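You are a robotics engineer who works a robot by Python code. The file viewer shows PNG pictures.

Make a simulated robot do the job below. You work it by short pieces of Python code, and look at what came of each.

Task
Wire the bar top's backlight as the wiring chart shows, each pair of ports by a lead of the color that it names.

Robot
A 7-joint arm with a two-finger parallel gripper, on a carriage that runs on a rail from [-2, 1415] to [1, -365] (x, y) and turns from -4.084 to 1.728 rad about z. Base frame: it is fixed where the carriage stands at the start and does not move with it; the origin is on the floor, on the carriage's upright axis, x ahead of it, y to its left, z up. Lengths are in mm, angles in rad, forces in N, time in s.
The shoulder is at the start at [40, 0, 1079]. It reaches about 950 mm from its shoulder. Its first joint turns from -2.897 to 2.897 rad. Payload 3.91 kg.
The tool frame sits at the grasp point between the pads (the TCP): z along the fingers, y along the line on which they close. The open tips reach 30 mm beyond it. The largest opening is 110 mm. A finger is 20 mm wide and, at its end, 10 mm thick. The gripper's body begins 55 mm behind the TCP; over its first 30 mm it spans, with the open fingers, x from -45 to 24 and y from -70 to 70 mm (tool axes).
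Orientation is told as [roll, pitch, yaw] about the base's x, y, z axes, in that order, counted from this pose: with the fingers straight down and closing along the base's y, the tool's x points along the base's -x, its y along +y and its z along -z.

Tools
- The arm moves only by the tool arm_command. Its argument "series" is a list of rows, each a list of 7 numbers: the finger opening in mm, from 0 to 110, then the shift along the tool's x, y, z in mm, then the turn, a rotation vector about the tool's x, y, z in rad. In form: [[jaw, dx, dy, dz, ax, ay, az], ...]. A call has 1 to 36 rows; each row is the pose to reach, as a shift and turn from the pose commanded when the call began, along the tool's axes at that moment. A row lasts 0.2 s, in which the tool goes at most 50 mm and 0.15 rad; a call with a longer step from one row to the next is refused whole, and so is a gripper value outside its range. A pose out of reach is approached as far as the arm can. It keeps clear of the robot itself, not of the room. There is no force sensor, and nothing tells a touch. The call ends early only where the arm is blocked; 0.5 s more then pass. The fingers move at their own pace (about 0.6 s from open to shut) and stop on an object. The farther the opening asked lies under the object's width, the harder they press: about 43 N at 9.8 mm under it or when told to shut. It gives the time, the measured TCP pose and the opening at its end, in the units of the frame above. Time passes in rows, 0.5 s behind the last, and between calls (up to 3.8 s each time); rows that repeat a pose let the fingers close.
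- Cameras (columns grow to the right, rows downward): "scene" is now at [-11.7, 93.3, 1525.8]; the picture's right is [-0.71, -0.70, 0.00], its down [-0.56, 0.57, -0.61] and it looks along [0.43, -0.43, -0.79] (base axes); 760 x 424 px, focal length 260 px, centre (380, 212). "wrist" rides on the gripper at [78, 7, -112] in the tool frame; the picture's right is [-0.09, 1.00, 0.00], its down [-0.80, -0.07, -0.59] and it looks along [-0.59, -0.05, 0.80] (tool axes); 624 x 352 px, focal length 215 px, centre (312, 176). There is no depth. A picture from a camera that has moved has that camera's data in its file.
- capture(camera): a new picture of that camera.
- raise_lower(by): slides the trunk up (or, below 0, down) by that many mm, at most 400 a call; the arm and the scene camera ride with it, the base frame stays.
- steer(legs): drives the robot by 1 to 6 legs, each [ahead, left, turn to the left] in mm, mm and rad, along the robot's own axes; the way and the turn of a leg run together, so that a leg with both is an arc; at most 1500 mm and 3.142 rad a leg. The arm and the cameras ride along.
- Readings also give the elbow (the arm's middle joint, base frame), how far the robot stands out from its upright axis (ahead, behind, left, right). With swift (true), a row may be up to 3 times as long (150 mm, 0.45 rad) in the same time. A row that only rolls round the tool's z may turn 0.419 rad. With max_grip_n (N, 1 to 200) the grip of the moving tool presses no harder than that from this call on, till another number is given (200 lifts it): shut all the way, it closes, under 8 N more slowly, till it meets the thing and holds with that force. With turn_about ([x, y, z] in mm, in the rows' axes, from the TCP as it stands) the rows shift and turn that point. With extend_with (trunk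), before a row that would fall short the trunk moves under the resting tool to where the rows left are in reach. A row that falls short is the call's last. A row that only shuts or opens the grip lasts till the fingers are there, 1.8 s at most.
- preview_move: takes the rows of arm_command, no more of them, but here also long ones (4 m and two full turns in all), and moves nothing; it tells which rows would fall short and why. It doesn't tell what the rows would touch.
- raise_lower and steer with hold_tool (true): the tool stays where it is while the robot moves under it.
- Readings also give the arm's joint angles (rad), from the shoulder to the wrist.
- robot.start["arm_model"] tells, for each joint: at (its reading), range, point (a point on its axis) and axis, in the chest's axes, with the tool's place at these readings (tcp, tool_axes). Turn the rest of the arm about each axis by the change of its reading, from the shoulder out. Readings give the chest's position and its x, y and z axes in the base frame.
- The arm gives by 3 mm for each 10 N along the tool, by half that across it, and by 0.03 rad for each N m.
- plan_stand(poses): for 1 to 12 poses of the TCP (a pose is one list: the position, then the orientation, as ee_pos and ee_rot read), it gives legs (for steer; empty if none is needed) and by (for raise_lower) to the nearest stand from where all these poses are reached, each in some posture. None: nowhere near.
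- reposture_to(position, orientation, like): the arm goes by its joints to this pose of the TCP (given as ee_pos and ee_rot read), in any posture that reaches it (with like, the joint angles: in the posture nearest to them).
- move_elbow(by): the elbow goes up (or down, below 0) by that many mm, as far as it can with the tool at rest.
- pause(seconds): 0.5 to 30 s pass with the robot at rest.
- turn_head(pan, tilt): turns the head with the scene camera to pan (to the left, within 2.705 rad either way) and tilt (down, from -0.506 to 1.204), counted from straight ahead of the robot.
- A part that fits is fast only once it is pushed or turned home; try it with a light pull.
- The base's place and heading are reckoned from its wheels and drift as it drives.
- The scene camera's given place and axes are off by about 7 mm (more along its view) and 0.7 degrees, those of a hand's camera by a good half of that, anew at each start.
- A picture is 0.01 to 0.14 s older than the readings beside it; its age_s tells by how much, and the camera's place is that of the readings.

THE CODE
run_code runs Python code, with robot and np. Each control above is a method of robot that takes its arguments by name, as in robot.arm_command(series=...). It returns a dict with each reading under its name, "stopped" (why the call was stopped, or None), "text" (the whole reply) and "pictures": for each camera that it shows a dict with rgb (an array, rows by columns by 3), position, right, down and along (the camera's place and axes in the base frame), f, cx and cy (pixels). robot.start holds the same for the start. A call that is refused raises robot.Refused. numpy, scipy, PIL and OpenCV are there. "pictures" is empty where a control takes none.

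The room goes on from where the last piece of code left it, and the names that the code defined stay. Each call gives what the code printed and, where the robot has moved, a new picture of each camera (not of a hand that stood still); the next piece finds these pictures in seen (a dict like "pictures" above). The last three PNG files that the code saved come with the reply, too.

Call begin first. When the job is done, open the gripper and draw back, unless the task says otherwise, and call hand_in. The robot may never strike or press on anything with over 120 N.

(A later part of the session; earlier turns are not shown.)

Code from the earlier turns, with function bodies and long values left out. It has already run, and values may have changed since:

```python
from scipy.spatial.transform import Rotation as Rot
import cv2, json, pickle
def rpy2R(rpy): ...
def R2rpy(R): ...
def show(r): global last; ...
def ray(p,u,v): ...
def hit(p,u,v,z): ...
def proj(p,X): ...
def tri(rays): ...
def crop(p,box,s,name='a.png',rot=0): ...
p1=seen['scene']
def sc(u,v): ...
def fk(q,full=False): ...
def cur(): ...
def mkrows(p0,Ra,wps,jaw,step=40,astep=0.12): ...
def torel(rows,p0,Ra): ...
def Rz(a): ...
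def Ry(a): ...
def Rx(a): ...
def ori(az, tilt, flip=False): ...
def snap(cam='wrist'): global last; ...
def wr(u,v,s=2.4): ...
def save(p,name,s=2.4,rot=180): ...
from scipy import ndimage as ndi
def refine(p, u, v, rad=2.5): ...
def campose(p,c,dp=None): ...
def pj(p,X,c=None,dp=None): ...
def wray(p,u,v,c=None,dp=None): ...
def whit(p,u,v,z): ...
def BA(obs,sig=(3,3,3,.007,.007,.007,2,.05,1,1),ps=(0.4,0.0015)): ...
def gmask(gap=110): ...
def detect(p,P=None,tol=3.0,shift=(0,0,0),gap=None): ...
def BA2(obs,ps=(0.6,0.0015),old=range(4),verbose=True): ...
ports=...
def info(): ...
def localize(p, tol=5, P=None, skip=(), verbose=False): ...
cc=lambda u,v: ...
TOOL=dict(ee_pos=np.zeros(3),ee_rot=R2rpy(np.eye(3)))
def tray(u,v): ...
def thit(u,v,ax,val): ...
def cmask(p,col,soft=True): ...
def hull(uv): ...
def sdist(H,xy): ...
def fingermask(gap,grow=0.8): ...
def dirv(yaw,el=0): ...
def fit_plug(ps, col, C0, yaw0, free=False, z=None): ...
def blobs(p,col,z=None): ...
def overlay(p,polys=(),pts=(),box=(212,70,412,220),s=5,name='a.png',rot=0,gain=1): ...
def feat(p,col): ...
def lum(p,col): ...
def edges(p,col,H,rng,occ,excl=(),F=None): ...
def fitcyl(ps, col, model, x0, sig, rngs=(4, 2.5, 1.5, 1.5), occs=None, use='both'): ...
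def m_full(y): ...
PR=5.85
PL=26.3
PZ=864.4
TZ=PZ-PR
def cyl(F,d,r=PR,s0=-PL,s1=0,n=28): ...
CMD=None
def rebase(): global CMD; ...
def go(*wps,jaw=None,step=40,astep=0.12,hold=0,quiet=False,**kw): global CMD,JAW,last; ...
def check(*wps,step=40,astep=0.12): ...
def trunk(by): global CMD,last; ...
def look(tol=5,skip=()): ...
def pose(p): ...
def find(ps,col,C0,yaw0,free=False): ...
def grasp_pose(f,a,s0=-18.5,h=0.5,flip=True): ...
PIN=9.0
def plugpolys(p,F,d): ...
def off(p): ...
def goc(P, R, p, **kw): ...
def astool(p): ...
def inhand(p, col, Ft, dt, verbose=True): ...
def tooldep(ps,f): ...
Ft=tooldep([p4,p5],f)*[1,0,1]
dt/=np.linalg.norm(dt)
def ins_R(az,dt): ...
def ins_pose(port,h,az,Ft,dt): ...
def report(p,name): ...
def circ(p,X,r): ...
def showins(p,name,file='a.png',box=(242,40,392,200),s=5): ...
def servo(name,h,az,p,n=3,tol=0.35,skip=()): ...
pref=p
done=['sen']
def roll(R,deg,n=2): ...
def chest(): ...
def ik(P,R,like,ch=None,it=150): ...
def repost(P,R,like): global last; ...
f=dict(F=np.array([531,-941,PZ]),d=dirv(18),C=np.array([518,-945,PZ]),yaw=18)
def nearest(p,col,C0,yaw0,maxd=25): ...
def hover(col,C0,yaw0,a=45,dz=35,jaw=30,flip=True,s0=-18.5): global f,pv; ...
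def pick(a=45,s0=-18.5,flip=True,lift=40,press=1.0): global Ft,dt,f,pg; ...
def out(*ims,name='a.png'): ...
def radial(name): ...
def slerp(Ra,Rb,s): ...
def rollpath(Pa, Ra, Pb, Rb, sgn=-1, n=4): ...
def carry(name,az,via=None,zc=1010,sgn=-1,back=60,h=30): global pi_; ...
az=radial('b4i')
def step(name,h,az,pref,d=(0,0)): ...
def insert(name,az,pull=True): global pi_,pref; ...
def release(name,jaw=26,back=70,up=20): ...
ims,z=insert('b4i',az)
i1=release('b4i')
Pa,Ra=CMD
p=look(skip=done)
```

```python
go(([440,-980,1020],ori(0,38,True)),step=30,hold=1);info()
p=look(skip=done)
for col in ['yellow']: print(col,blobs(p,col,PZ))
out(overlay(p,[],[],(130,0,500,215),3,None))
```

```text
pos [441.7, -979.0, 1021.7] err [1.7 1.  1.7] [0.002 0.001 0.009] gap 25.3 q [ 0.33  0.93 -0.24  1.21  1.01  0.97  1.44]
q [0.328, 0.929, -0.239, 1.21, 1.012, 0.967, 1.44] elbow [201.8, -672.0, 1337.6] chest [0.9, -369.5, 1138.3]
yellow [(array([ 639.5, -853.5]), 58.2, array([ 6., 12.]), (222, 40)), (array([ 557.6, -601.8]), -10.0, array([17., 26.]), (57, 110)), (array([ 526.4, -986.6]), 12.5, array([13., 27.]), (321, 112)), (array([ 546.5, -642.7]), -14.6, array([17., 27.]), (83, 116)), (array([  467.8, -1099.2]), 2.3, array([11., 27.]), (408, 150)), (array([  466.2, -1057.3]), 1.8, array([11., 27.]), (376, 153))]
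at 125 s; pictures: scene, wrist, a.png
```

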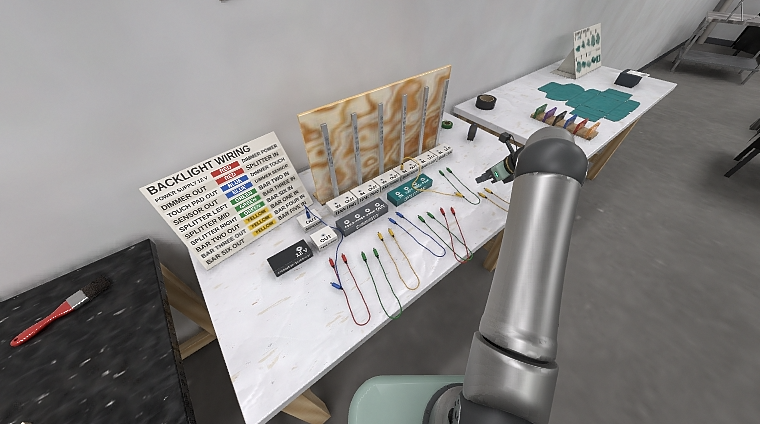

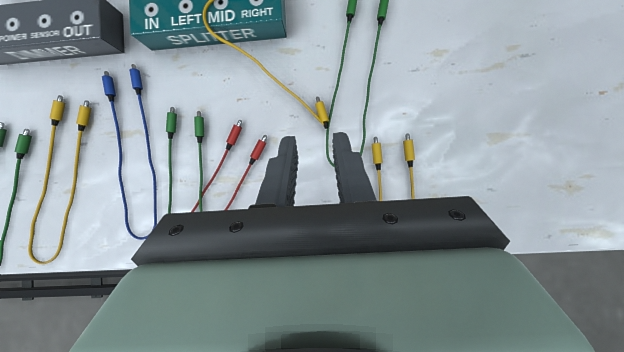

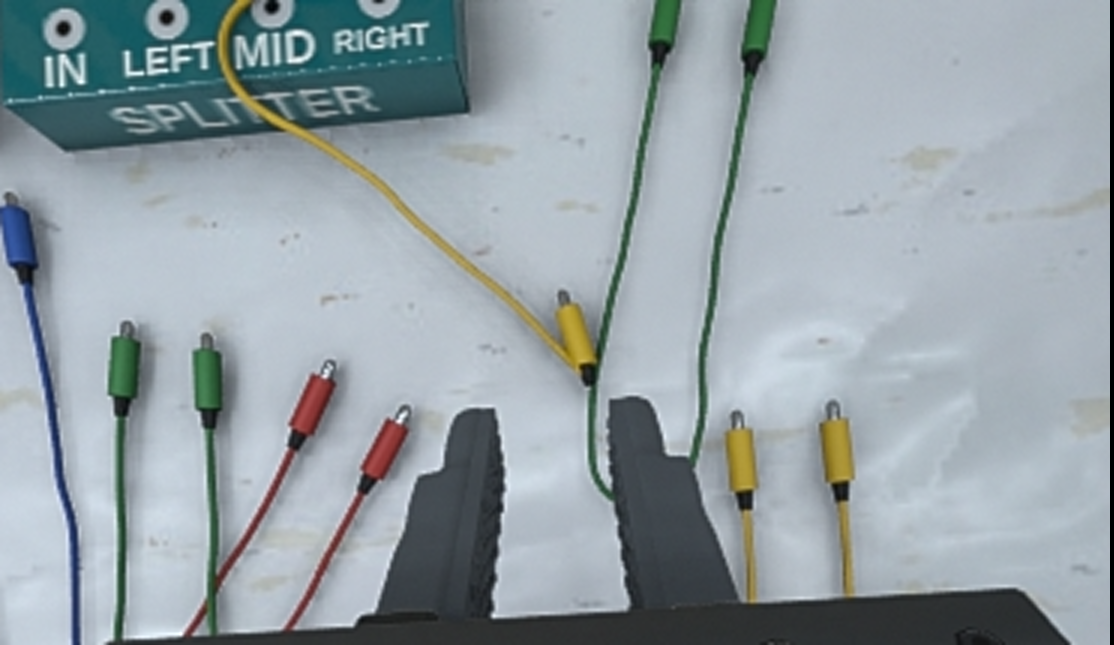

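```python
import inspect
def pick(a=45,s0=-19.3,flip=True,lift=40,press=1.0,maxh=2.4):
    global f,Ft,dt,pg
    col=f['col'];G,R=grasp_pose(f,a,s0,2,flip)
    goc(G+[0,0,7],R,pv,hold=1,step=15,quiet=True)
    p2=look(skip=done);f=find(p2,col,f['C'],f['yaw']);G,R=grasp_pose(f,a,s0,2,flip)
    goc(G+[0,0,-press],R,p2,hold=1,step=8,quiet=True);p3=look(skip=done)
    Pm,Rm=pose(p3);cz=(Pm+Rm@[-10 if flip else 10,0,30])[2]-(TZ+1.7)
    print('corner over contact height',round(cz,1))
    if cz>maxh: out(overlay(p3,[],[],(262,105,368,210),6,None));raise RuntimeError('fingers stand high')
    p3['ee_pos']=Pm-[0,0,cz*.75];f3=find(p3,col,f['C'],f['yaw']);Pm,Rm=pose(p3)
    Ft=Rm.T@(f3['F']-Pm);dt=Rm.T@f3['d'];print('Ft',Ft.round(2),'dt',dt.round(3))
    Ft=Ft*[1,0,1];dt=dt*[1,0,1];dt/=np.linalg.norm(dt)
    go(CMD,jaw=0,hold=2,quiet=True)
    go((CMD[0]+[0,0,lift],CMD[1]),step=15,hold=1);pg=look(skip=done)
    return np.hstack([overlay(p3,plugpolys(p3,f3['F'],f3['d']),[],(280,105,350,210),5,None),overlay(pg,plugpolys(TOOL,Ft,dt),[],(280,105,350,210),5,None)])
i1=hover('yellow',[526.4,-986.6],14,jaw=24)
i2=pick();out(i1,i2)
```

```text
pos [506.7, -992.8, 924.6] err [-0.6 -1.4  0.8] [-0.     0.003  0.006] gap 23.8 q [ 0.38  1.32 -0.13  0.72  1.02  1.12  1.35]
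plug yellow [ 526.1 -987.1  864.4   11.1   -0. ] rms 0.4 n 76
plug yellow [ 527.5 -986.5  864.4   12.2   -0. ] rms 0.37 n 91
corner over contact height 2.4
Traceback (most recent call last):
  File "code36", line 19, in <module>
    i2=pick();out(i1,i2)
  File "code36", line 11, in pick
    if cz>maxh: out(overlay(p3,[],[],(262,105,368,210),6,None));raise RuntimeError('fingers stand high')
                                                                ^^^^^^^^^^^^^^^^^^^^^^^^^^^^^^^^^^^^^^^^
RuntimeError: fingers stand high
at 128 s; pictures: scene, wrist, a.png
```

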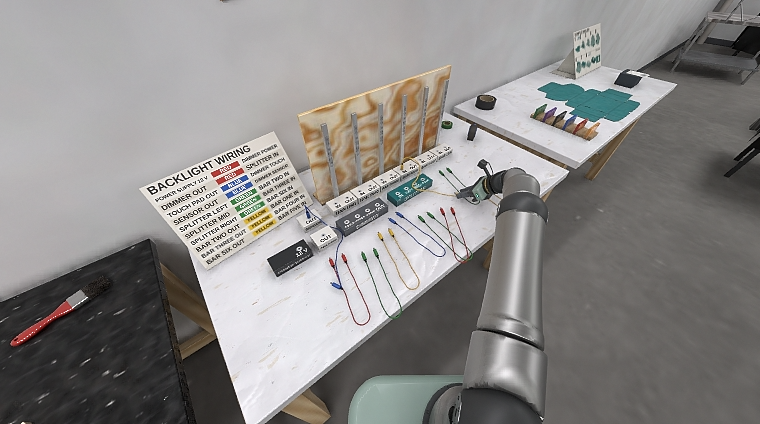

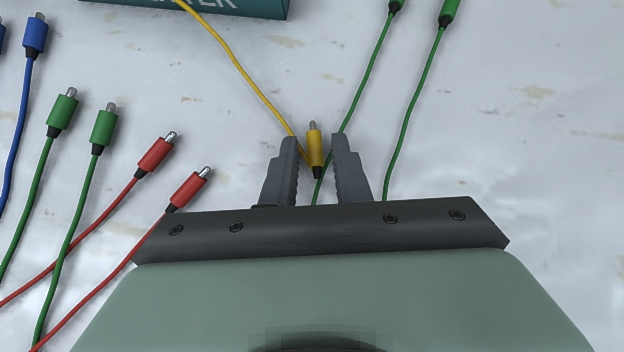

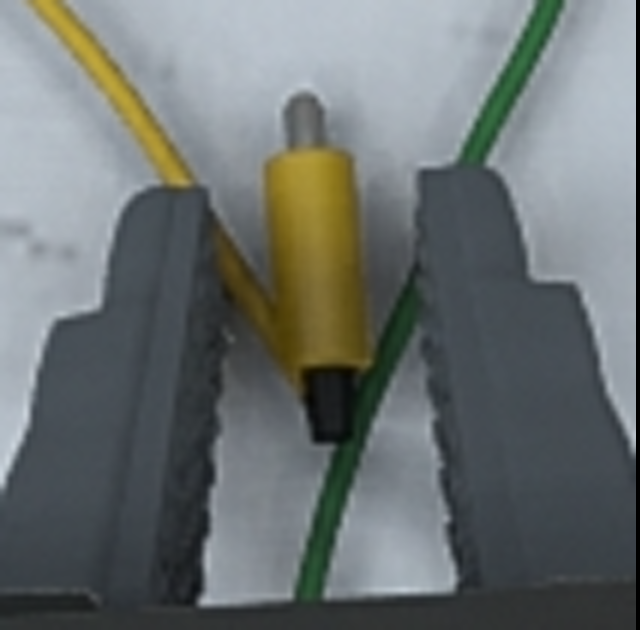

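```python
def finish(flip=True,lift=40,maxh=2.4,tries=2):
    global f,Ft,dt,pg
    col=f['col']
    for i in range(tries+1):
        p3=look(skip=done);Pm,Rm=pose(p3);cz=(Pm+Rm@[-10 if flip else 10,0,30])[2]-(TZ+1.7);print('corner over contact height',round(cz,1))
        if cz<0.7 or i==tries: break
        go((CMD[0]-[0,0,min(cz+.7,2.5)],CMD[1]),hold=1,quiet=True)
    if cz>maxh: out(overlay(p3,[],[],(262,105,368,210),6,None));raise RuntimeError('fingers stand high')
    p3['ee_pos']=Pm-[0,0,cz*.75];f3=find(p3,col,f['C'],f['yaw']);Pm,Rm=pose(p3)
    Ft=Rm.T@(f3['F']-Pm);dt=Rm.T@f3['d'];print('Ft',Ft.round(2),'dt',dt.round(3))
    Ft=Ft*[1,0,1];dt=dt*[1,0,1];dt/=np.linalg.norm(dt)
    go(CMD,jaw=0,hold=2,quiet=True)
    go((CMD[0]+[0,0,lift],CMD[1]),step=15,hold=1);pg=look(skip=done)
    return np.hstack([overlay(p3,plugpolys(p3,f3['F'],f3['d']),[],(280,105,350,210),5,None),overlay(pg,plugpolys(TOOL,Ft,dt),[],(280,105,350,210),5,None)])
def pick(a=45,s0=-19.3,flip=True,lift=40,press=1.0,maxh=2.4):
    global f
    col=f['col'];G,R=grasp_pose(f,a,s0,2,flip)
    goc(G+[0,0,7],R,pv,hold=1,step=15,quiet=True)
    p2=look(skip=done);f=find(p2,col,f['C'],f['yaw']);G,R=grasp_pose(f,a,s0,2,flip)
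    goc(G+[0,0,-press],R,p2,hold=1,step=8,quiet=True)
    return finish(flip,lift,maxh)
out(finish(lift=30))
```

```text
corner over contact height 2.4
corner over contact height 1.6
corner over contact height 1.4
plug yellow [ 526.9 -985.9  864.4   10.8   -0. ] rms 0.42 n 95
Ft [ 6.49  0.08 41.24] dt [0.704 0.024 0.71 ]
pos [506.4, -991.4, 912.5] err [-1.6 -0.6 -0.2] [0.001 0.003 0.003] gap 10.5 q [ 0.38  1.31 -0.11  0.77  1.03  1.06  1.33]
at 131 s; pictures: scene, wrist, a.png
```

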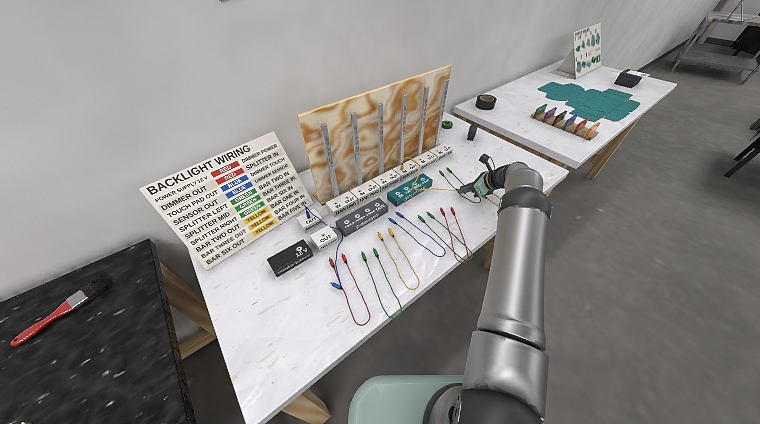

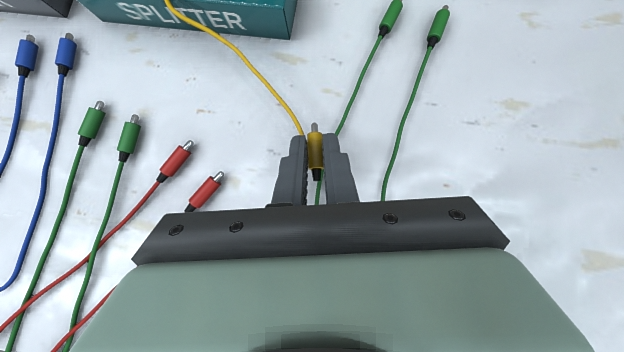

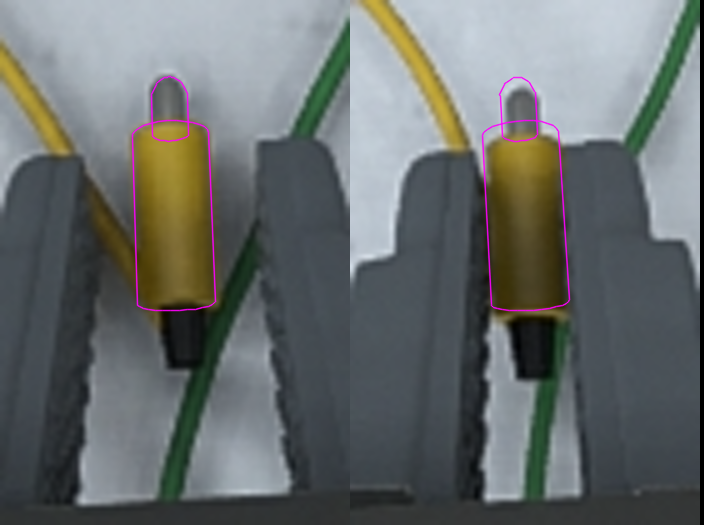

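```python
def refit(p,col,pitch=False):
    global Ft,dt
    F0=Ft.copy();d0=dt.copy();th0=np.arctan2(d0[0],d0[2]);G0=F0-d0*19
    def m(y):
        th=th0+np.radians(y[2]);d=np.array([np.sin(th),0,np.cos(th)]);return G0+d*(19+y[0])+[0,y[1],0],d,PR,PL
    x,rms,Es=fitcyl([astool(p)],col,m,[0,0,0],[3,.3,6 if pitch else .01],occs=[fingermask(p['gap']-1.5,0.3)],use='chroma')
    print('refit',x.round(2),round(rms,2),len(Es[0]));Ft,dt=m(x)[:2];print('Ft',Ft.round(2),'tip clearance',round(Ft@dt-np.array([10*np.sign(dt[0]),0,30])@dt,1))
refit(pg,'yellow')
go((CMD[0]+[0,0,50],CMD[1]),step=20,hold=1);p=look(skip=done);print(blobs(p,'green',PZ))
out(overlay(p,plugpolys(TOOL,Ft,dt),[],(280,105,350,210),5,None),overlay(p,[],[],(200,0,450,210),3,None))
```

```text
refit [-2.38  0.49 -0.  ] 0.18 7
Ft [ 4.82  0.49 39.54] tip clearance 3.1
pos [507.8, -988.6, 964.1] err [-0.2  2.2  1.4] [0.003 0.004 0.004] gap 10.5 q [ 0.36  1.22 -0.16  0.81  1.04  1.11  1.37]
[(array([  670.8, -1036.9]), -17.1, array([11., 28.]), (378, 54)), (array([  664.7, -1080.1]), -14.0, array([10., 29.]), (415, 62)), (array([ 526.4, -773.8]), -5.1, array([15., 26.]), (138, 141)), (array([ 517.9, -814.8]), 0.3, array([13., 27.]), (169, 153))]
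at 133 s; pictures: scene, wrist, a.png
```

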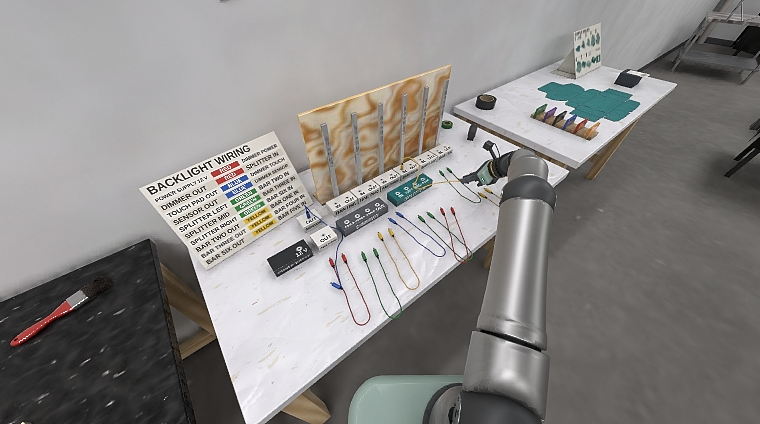

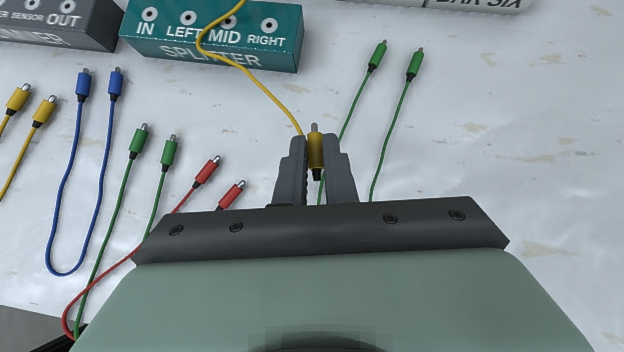

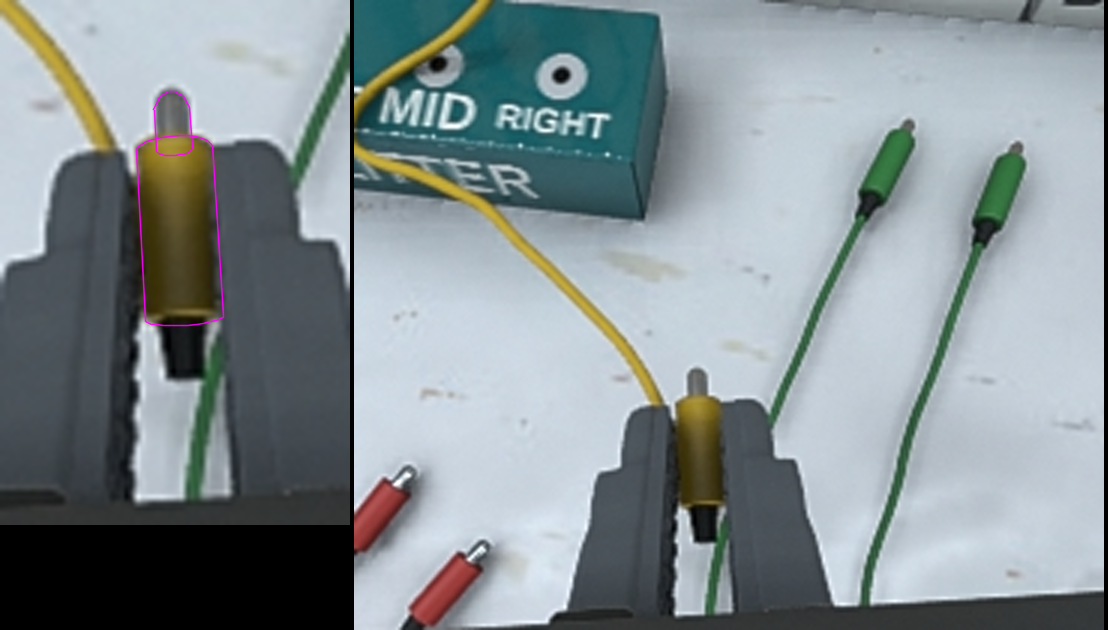

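```python
def ortho(p,z=862,xr=(200,860),yr=(-280,-1250),s=1.3,scene=False):
    xs=np.arange(xr[1],xr[0],-1/s);ys=np.arange(yr[0],yr[1],-1/s);X,Y=np.meshgrid(xs,ys,indexing='ij')
    P=np.stack([X,Y,0*X+z],-1);uv=(proj(p,P) if scene else pj(p,P)).astype(np.float32)-.5
    im=cv2.remap(p['rgb'],uv[...,0],uv[...,1],cv2.INTER_CUBIC)
    if not scene:
        m=cv2.remap(fingermask(p['gap']).astype(np.uint8),uv[...,0],uv[...,1],cv2.INTER_NEAREST,borderValue=1);im[m>0]=0
    for x in range(int(np.ceil(xr[0]/100))*100,xr[1],100):
        r=int((xr[1]-x)*s);im[r,::4]=(255,0,255);cv2.putText(im,str(x),(2,r-2),0,.4,(255,0,255))
    for y in range(int(np.floor(yr[0]/100))*100,yr[1],-100):
        c=int((yr[0]-y)*s);im[::4,c]=(255,0,255);cv2.putText(im,str(y),(c+2,12),0,.4,(255,0,255))
    return im
out(ortho(p1,scene=True,xr=(200,760),z=868))
```

```text
at 133 s; pictures: a.png
```

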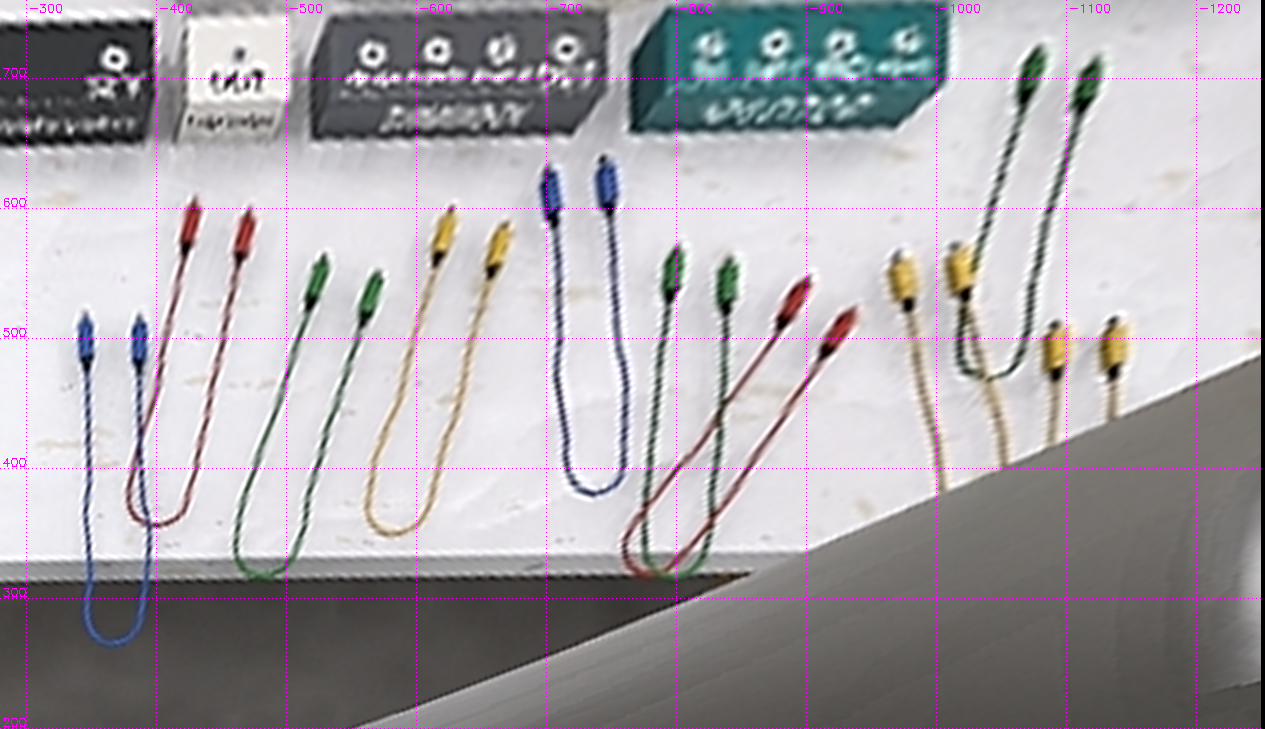

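```python
az=radial('b3o');R=ins_R(az,dt)
Pa=CMD[0].copy();Pa[2]=1000
go((Pa,CMD[1]),*rollpath(Pa,CMD[1],[660,-800,1010],R,-1),([690,-570,1000],R),([690,-590,965],R),([695,-790,965],R),step=30,astep=.14)
P,R=ins_pose(ports['b3o'],PIN+30,az,Ft,dt);go((P,R),step=20,hold=2)
pi_=look(skip=done);report(pi_,'b3o');out(showins(pi_,'b3o',None,(232,30,402,200),4))
```

```text
pos [693.0, -703.2, 964.8] err [ 0.1  1.1 -0.2] [0.001 0.004 0.   ] gap 10.5 q [-0.33  0.88 -0.12  1.53  0.54 -0.04 -0.39]
pos [694.2, -788.3, 967.8] err [-0.8  1.7  2.8] [0.001 0.004 0.   ] gap 10.5 q [-0.16  0.96 -0.05  1.34  0.47  0.07 -0.44]
pos [750.9, -816.2, 967.3] err [0.7 0.7 0.8] [ 0.     0.005 -0.   ] gap 10.5 q [-0.24  1.15 -0.24  0.97  0.54  0.28 -0.35]
face [ 0.42  1.56 39.35] tip [ 0.38  1.57 30.35] dir [-0.004  0.001 -1.   ] nloc 5
at 143 s; pictures: scene, wrist, a.png
```

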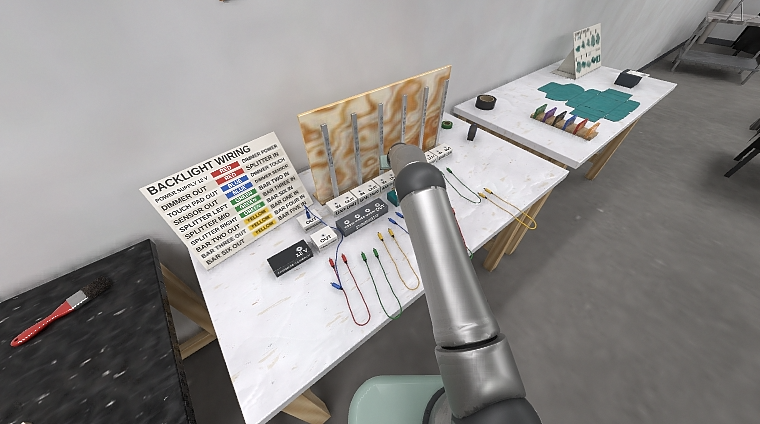

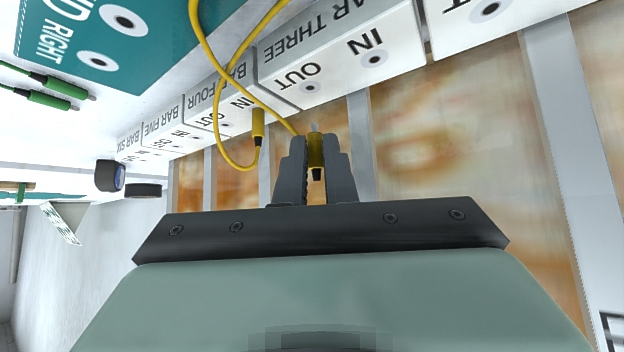

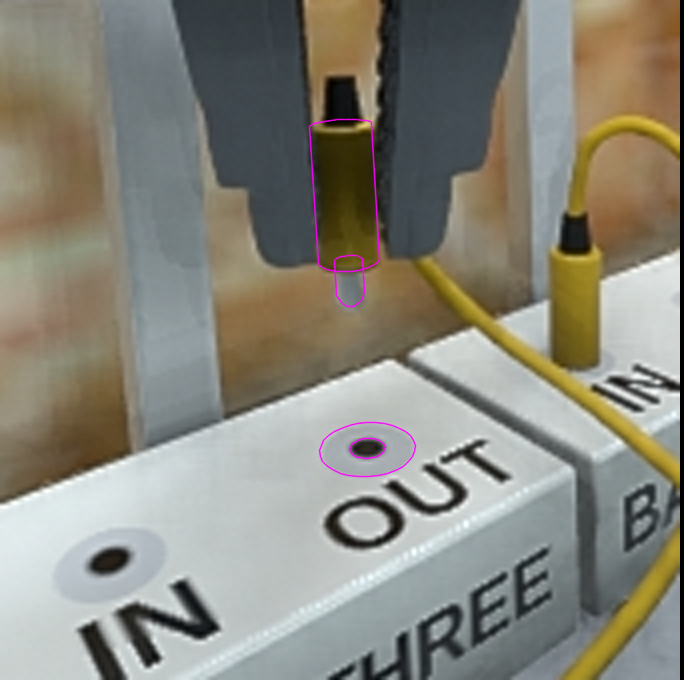

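```python
Ft[1]=0.1
ims,z=insert('b3o',az);out(*ims)
```

```text
face [-0.37  0.49 15.29] tip [-0.43  0.49  6.29] dir [-0.007  0.001 -1.   ] nloc 5
face [-0.62 -0.15 16.48] tip [-0.54 -0.12  7.48] dir [ 0.009  0.003 -1.   ] nloc 6
face [-0.03  0.39 16.28] tip [0.   0.37 7.28] dir [ 0.004 -0.002 -1.   ] nloc 6
cmd h 9.0 face [-0.72 -0.16  9.07] tip [-0.74 -0.15  0.07] dir [-0.002  0.001 -1.   ] nloc 5
cmd h 4 face [-0.74 -0.13  6.81] tip [-0.74 -0.14 -2.19] dir [ 0.001 -0.001 -1.   ] nloc 5
cmd h 0 face [-0.62 -0.21  5.04] tip [-0.59 -0.22 -3.96] dir [ 0.003 -0.002 -1.   ] nloc 5
cmd h -4 face [ 0.26 -0.6   1.51] tip [ 0.3  -0.63 -7.49] dir [ 0.005 -0.003 -1.   ] nloc 5
cmd h -7 face [ 0.29 -0.59  0.29] tip [ 0.36 -0.64 -8.71] dir [ 0.008 -0.006 -1.   ] nloc 5
cmd h -9 face [ 0.29 -0.59  0.27] tip [ 0.38 -0.65 -8.72] dir [ 0.009 -0.007 -1.   ] nloc 5
cmd h 12.0 face [ 0.12 -0.57 12.42] tip [ 0.1  -0.57  3.42] dir [-0.003  0.001 -1.   ] nloc 5
Traceback (most recent call last):
  File "code41", line 3, in <module>
    ims,z=insert('b3o',az);out(*ims)
          ~~~~~~^^^^^^^^^^
  File "code33", line 12, in insert
    if h==0 and z>6.5 or z-h>9: ims.append(showins(p,name,None,box,5));out(*ims);step(name,PIN+3,az,pref);raise RuntimeError('pin does not go in')
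                                                                                                          ^^^^^^^^^^^^^^^^^^^^^^^^^^^^^^^^^^^^^^^^
RuntimeError: pin does not go in
at 150 s; pictures: scene, wrist, a.png
```

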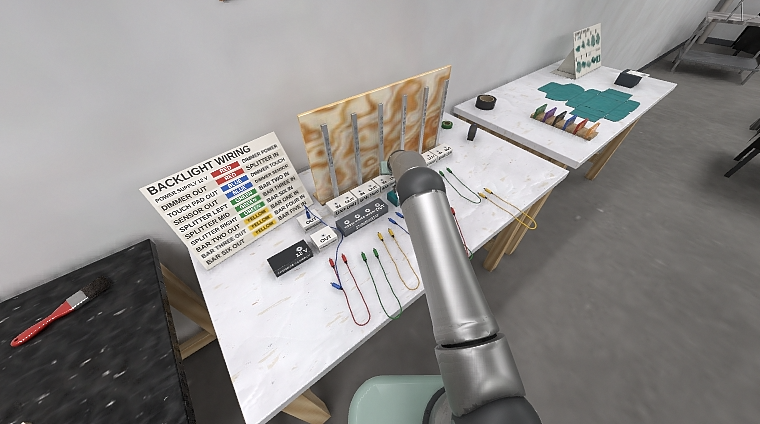

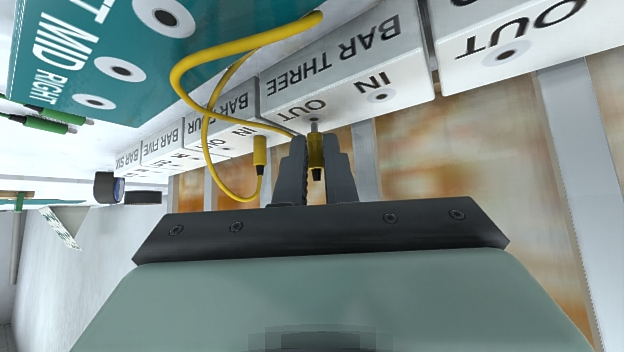

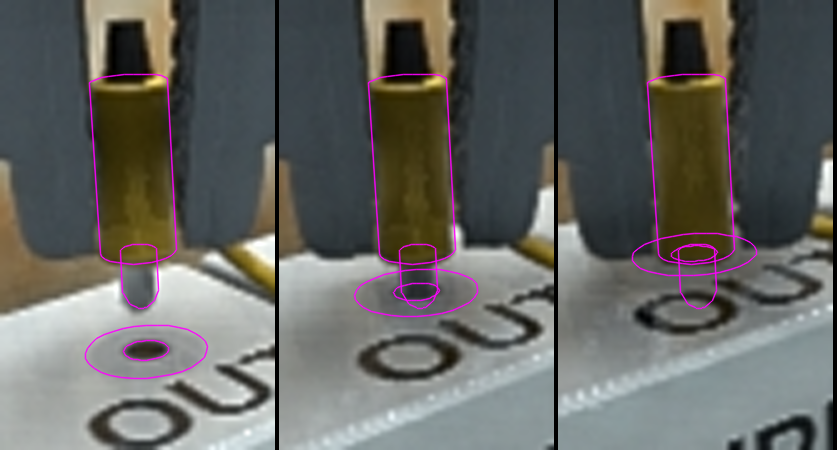

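```python
Ft=Ft+0.75*dt
def insert(name,az,pull=True):
    global pref,pi_
    pref=servo(name,PIN+7,az,pi_,skip=done,tol=.5);box=(287,95,342,185)
    ims=[showins(pref,name,None,box,4)];zs=[];b=dirv(az)[:2]*.5
    for h in [PIN,4,0,-4,-7,-8.5]:
        p,z=step(name,h,az,pref,b);zs.append(z)
        if h in(4,): ims.append(showins(p,name,None,box,4))
        if (h==0 and z>7) or (h==-4 and z>5.5): ims.append(showins(p,name,None,box,4));out(*ims);step(name,PIN+3,az,pref);raise RuntimeError('pin does not go in')
    ims.append(overlay(p,[],[],box,4,None,180,gain=1.5))
    if pull:
        p,z1=step(name,z+2,az,pref,b);ims.append(overlay(p,[],[],box,4,None,180,gain=1.5))
        p,z=step(name,-7,az,pref,b);print('rise under the pull',round(z1-z,2))
    p,z=step(name,-1,az,pref,b);pi_=p
    return ims,z
def report(p,name):
    Pm,Rm=pose(p);F=Pm+Rm@Ft;d=Rm@dt
    print('face',(F-ports[name]).round(2),'n',p.get('nloc'))
    return F,d
pi_=look(skip=done+['b3o'])
ims,z=insert('b3o',az)
if z<0.4: ims.append(release('b3o'))
out(*ims)
```

```text
face [-0.32 -0.33 15.17] n 6
cmd h 9.0 face [-0.2  -0.19  9.23] n 5
cmd h 4 face [-0.18 -0.32  6.48] n 5
cmd h 0 face [-0.01 -0.41  5.03] n 5
cmd h -4 face [ 0.13 -0.45  3.91] n 5
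cmd h -7 face [ 0.12 -0.4   0.22] n 5
cmd h -8.5 face [ 0.11 -0.41 -0.42] n 5
cmd h 1.579262509700584 face [ 0.13 -0.42 -0.47] n 5
cmd h -7 face [ 0.14 -0.42 -0.39] n 5
rise under the pull -0.08
cmd h -1 face [ 0.16 -0.45 -0.42] n 5
pos [711.7, -792.2, 997.7] err [2.7 0.4 1.2] [-0.001 -0.002  0.003] gap 25.7 q [-0.21  0.96 -0.14  1.27  0.5   0.15 -0.42]
at 159 s; pictures: scene, wrist, a.png
```

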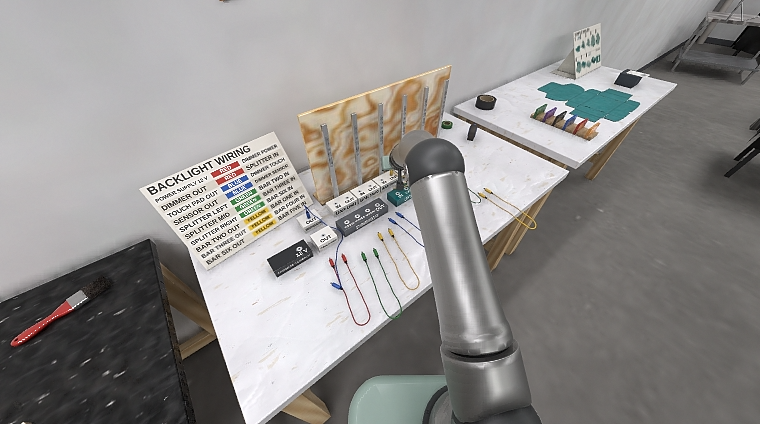

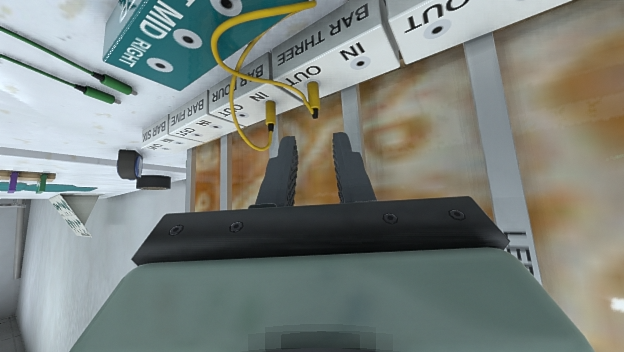

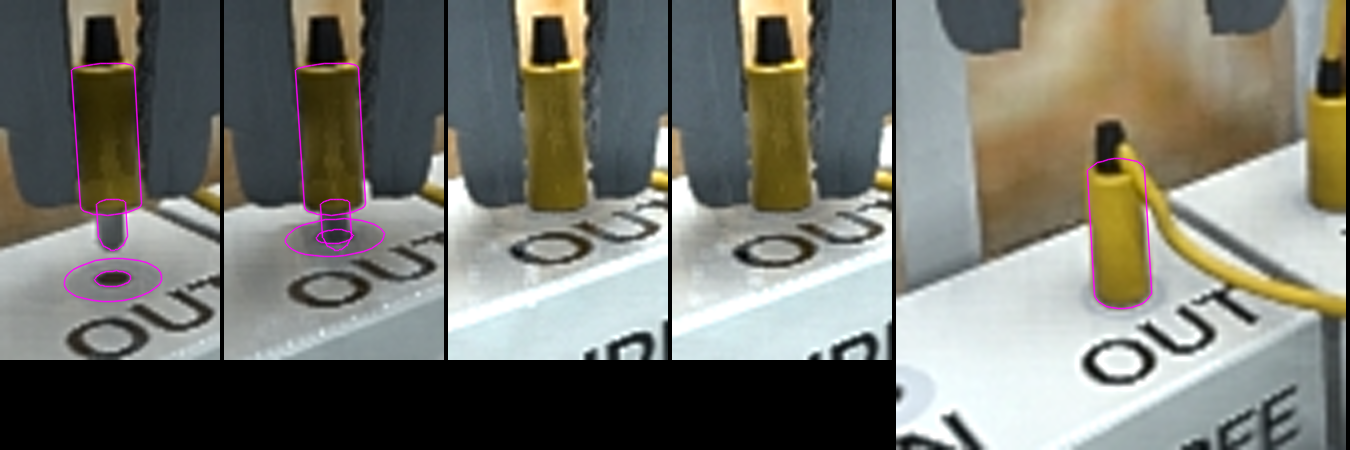

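```python
def toplug(C0,yaw0,a=45,zc=1020,sgn=+1):
    ff=dict(F=np.r_[C0[:2],PZ]+dirv(yaw0)*13,d=dirv(yaw0),C=np.r_[C0[:2],PZ],yaw=yaw0)
    G,R=grasp_pose(ff,a,-19,2);Pa=CMD[0].copy();Pa[2]=max(Pa[2],zc);G[2]=zc
    go((Pa,CMD[1]),*rollpath(Pa,CMD[1],G,R,sgn),astep=.14,step=30,quiet=True);info()
toplug([526,-774],-5)
i1=hover('green',[526,-774],-5,jaw=28)
i2=pick();out(i1,i2)
```

```text
q [0.312, 0.606, 0.171, 1.899, 1.487, 0.424, 1.025] elbow [178.8, -594.0, 1430.4] chest [1.4, -368.1, 1139.2]
pos [507.6, -771.3, 924.0] err [1.2 1.  0.2] [ 0.005 -0.001 -0.003] gap 27.6 q [0.32 0.81 0.18 1.88 1.87 0.43 0.57]
plug green [ 527.6 -774.5  864.4   -6.7   -0. ] rms 0.14 n 83
plug green [ 527.8 -773.3  864.4   -6.9    0. ] rms 0.13 n 96
corner over contact height 0.3
plug green [ 527.6 -774.2  864.4   -7.3    0. ] rms 0.14 n 100
Ft [ 5.93  0.29 40.11] dt [0.708 0.008 0.706]
pos [508.9, -771.2, 927.4] err [0.4 1.3 1. ] [0.002 0.007 0.   ] gap 10.0 q [0.3  0.8  0.18 1.89 1.93 0.41 0.54]
at 169 s; pictures: scene, wrist, a.png
```

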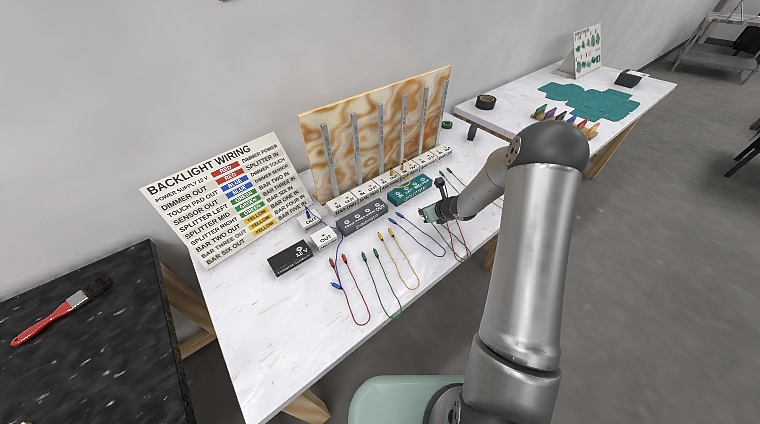

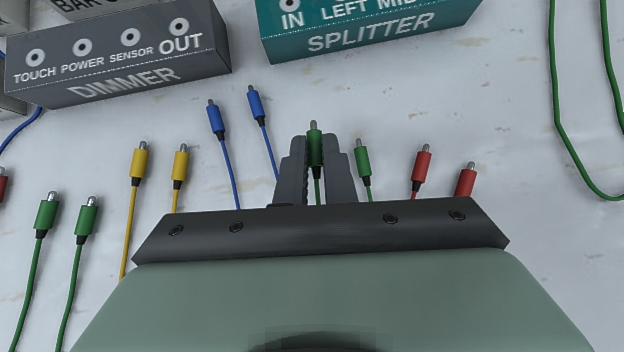

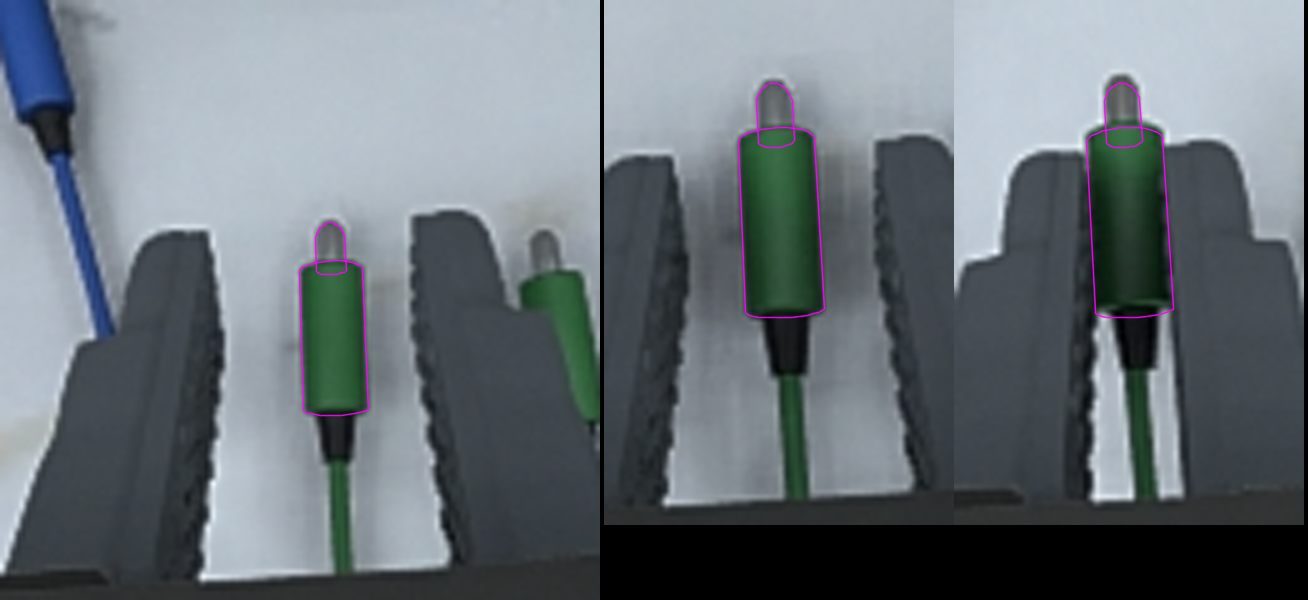

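```python
def tipshift(p,apply=True):
    global Ft
    g=p['rgb'].astype(float).mean(2);s=np.arange(PIN-5,PIN+5,.1);V=0
    for y in(-.8,0,.8):
        uv=pj(TOOL,Ft+s[:,None]*dt+[0,y,0]);V=V+ndi.map_coordinates(g,[uv[:,1]-.5,uv[:,0]-.5],order=3)/3
    G=V[8:]-V[:-8];k=G.argmax();sh=s[4:-4][k]-(PIN+.3);print('tip shift',round(sh,2),'contrast',round(G[k]))
    if apply and G[k]>15: Ft=Ft+sh*dt
    print('tip clearance',round(Ft@dt-np.array([10*np.sign(dt[0]),0,30])@dt,1))
tipshift(pg)
az=radial('b3i')
out(carry('b3i',az,zc=1000))
```

```text
tip shift 1.4 contrast 102
tip clearance 5.7
pos [750.8, -765.3, 970.1] err [0.9 0.4 1.1] [ 0.004 -0.001  0.003] gap 10.0 q [-0.42  1.1  -0.46  1.14  1.17  0.3  -0.84]
q [-0.421, 1.101, -0.461, 1.143, 1.168, 0.295, -0.838] elbow [373.8, -496.1, 1279.5] chest [1.4, -368.0, 1139.3]
face [-0.03  1.23 39.51] n 6
at 176 s; pictures: scene, wrist, a.png
```

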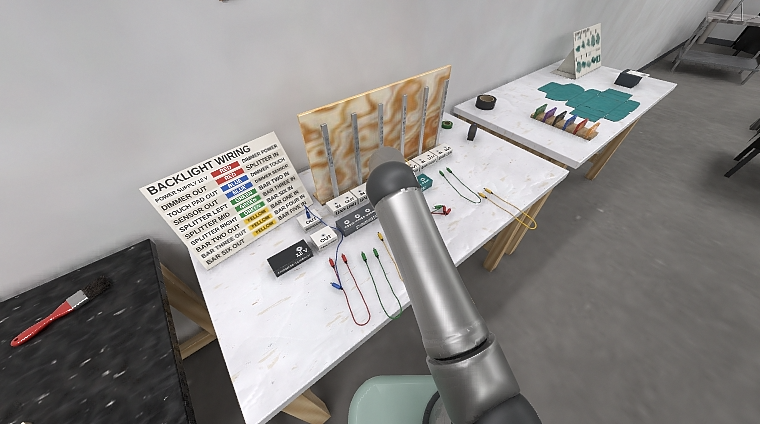

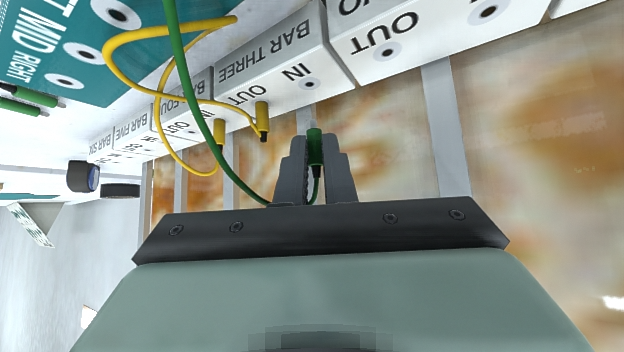

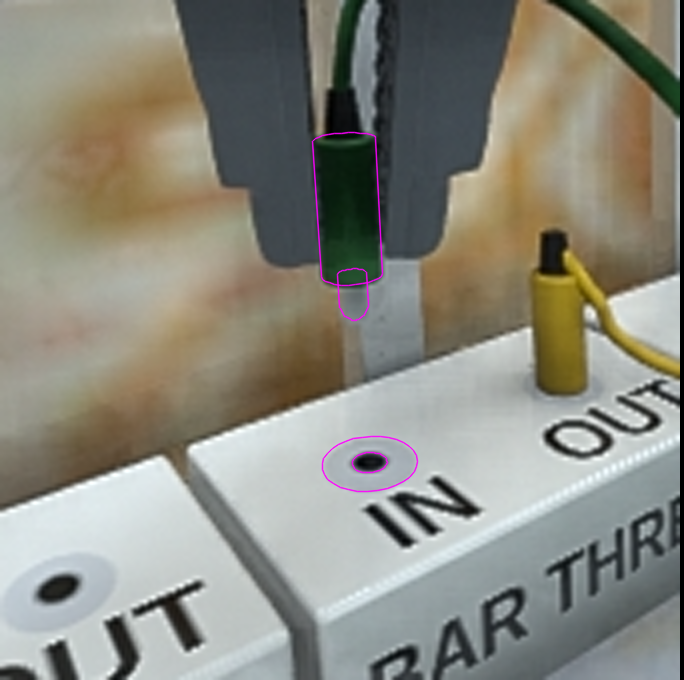

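```python
ims,z=insert('b3i',az)
if z<0.6: ims.append(release('b3i'))
out(*ims,name='b.png')
Pa,Ra=CMD
go(*rollpath(Pa+[0,0,15],Ra,[500,-740,1060],ori(0,40,True),+1),astep=.14,step=30,hold=1,jaw=26);info()
p=look(skip=done)
out(overlay(p,[],[],(112,0,512,215),3,None))
```

```text
face [-0.72 -0.07 17.21] n 6
face [-0.06  0.91 14.75] n 6
face [ 0.29 -0.04 17.18] n 6
cmd h 9.0 face [ 0.79 -0.67  8.6 ] n 5
cmd h 4 face [ 0.9  -0.67  6.22] n 5
cmd h 0 face [ 0.84 -0.65  4.69] n 5
cmd h -4 face [ 0.81 -0.74  1.22] n 5
cmd h -7 face [ 0.92 -0.75 -0.16] n 5
cmd h -8.5 face [ 0.93 -0.75 -0.15] n 5
cmd h 1.8539510486002655 face [ 0.79 -0.84 -0.11] n 5
cmd h -7 face [ 0.84 -0.79 -0.18] n 5
rise under the pull 0.08
cmd h -1 face [ 0.82 -0.86 -0.15] n 6
pos [706.8, -743.3, 998.1] err [-0.   0.9  1.7] [0.006 0.004 0.008] gap 26.1 q [-0.37  0.91 -0.29  1.4   1.25  0.17 -1.08]
pos [500.9, -739.5, 1061.1] err [0.9 0.5 1.1] [ 0.004  0.003 -0.   ] gap 26.1 q [-0.24  0.53 -0.48  1.91  1.38  0.71  1.26]
q [-0.241, 0.531, -0.475, 1.911, 1.382, 0.712, 1.26] elbow [228.3, -499.8, 1450.1] chest [0.2, -369.0, 1139.5]
at 191 s; pictures: scene, wrist, b.png, a.png
```

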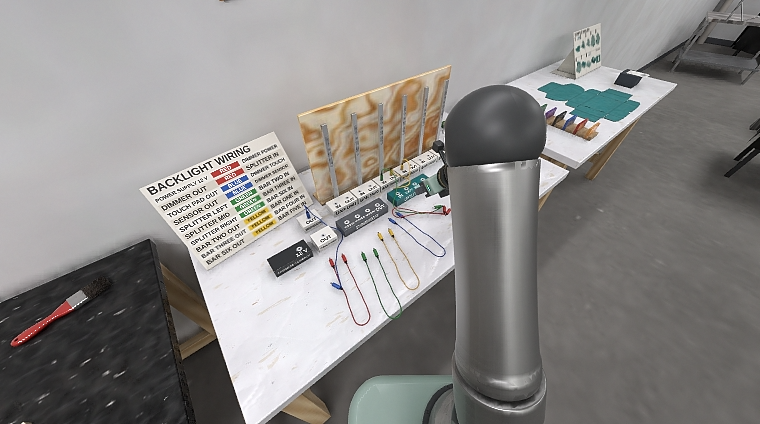

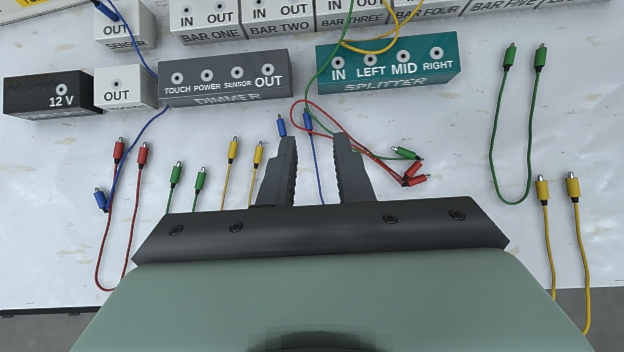

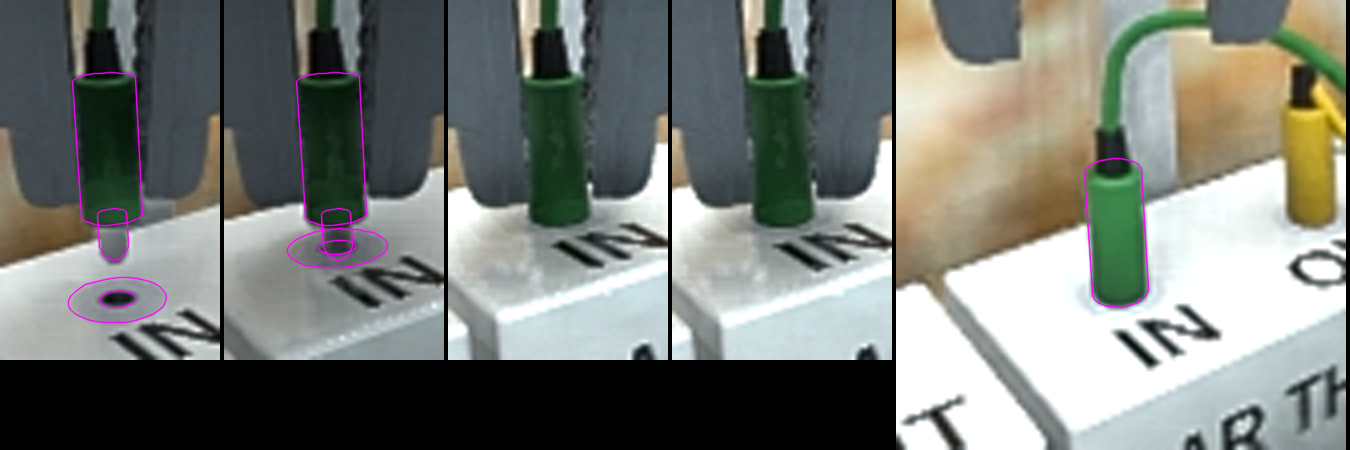

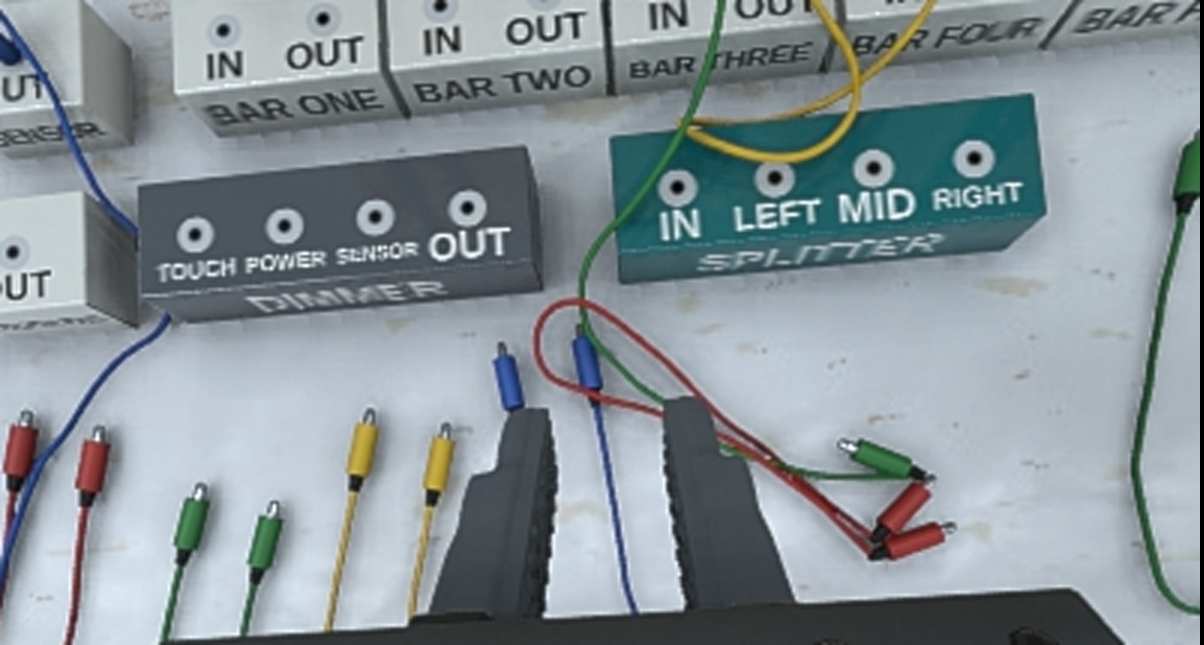

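```python
toplug([547.5,-644.7],-14.5,sgn=0)
i1=hover('yellow',[547.5,-644.7],-14.5,jaw=28)
i2=pick();tipshift(pg)
az=radial('b2o')
out(i2,carry('b2o',az,zc=1000))
```

```text
q [-0.492, 0.499, -0.428, 2.171, 2.217, 0.452, 0.803] elbow [237.5, -443.0, 1459.8] chest [0.2, -368.8, 1139.4]
pos [526.3, -639.1, 924.4] err [-2.2  0.7  0.6] [0.001 0.001 0.007] gap 28.3 q [-0.55  0.78 -0.49  2.15  2.48  0.68  0.63]
plug yellow [ 547.2 -644.   864.4  -14.7    0. ] rms 0.16 n 83
plug yellow [ 547.3 -643.7  864.4  -15.3    0. ] rms 0.21 n 97
corner over contact height -0.3
plug yellow [ 547.7 -644.   864.4  -14.8    0. ] rms 0.17 n 100
Ft [ 6.71  0.21 40.67] dt [ 0.708 -0.004  0.706]
pos [530.0, -637.2, 929.5] err [0.4 2.1 2.2] [ 0.006  0.004 -0.   ] gap 10.0 q [-0.55  0.76 -0.48  2.15  2.51  0.65  0.63]
tip shift 0.4 contrast 88
tip clearance 5.6
pos [680.2, -677.5, 999.3] err [-0.5  1.4 -0.7] [-0.002  0.001  0.002] gap 10.0 q [-0.9   1.08 -1.03  1.63  1.94  0.62 -1.08]
pos [749.0, -706.0, 969.1] err [-0.1  1.1  0.1] [ 0.003  0.004 -0.003] gap 10.0 q [-0.78  1.26 -1.04  1.28  1.8   0.61 -1.03]
q [-0.782, 1.262, -1.038, 1.285, 1.805, 0.607, -1.035] elbow [402.8, -382.5, 1235.0] chest [1.4, -369.2, 1137.1]
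face [-0.16  0.97 38.82] n 5
at 205 s; pictures: scene, wrist, a.png
```

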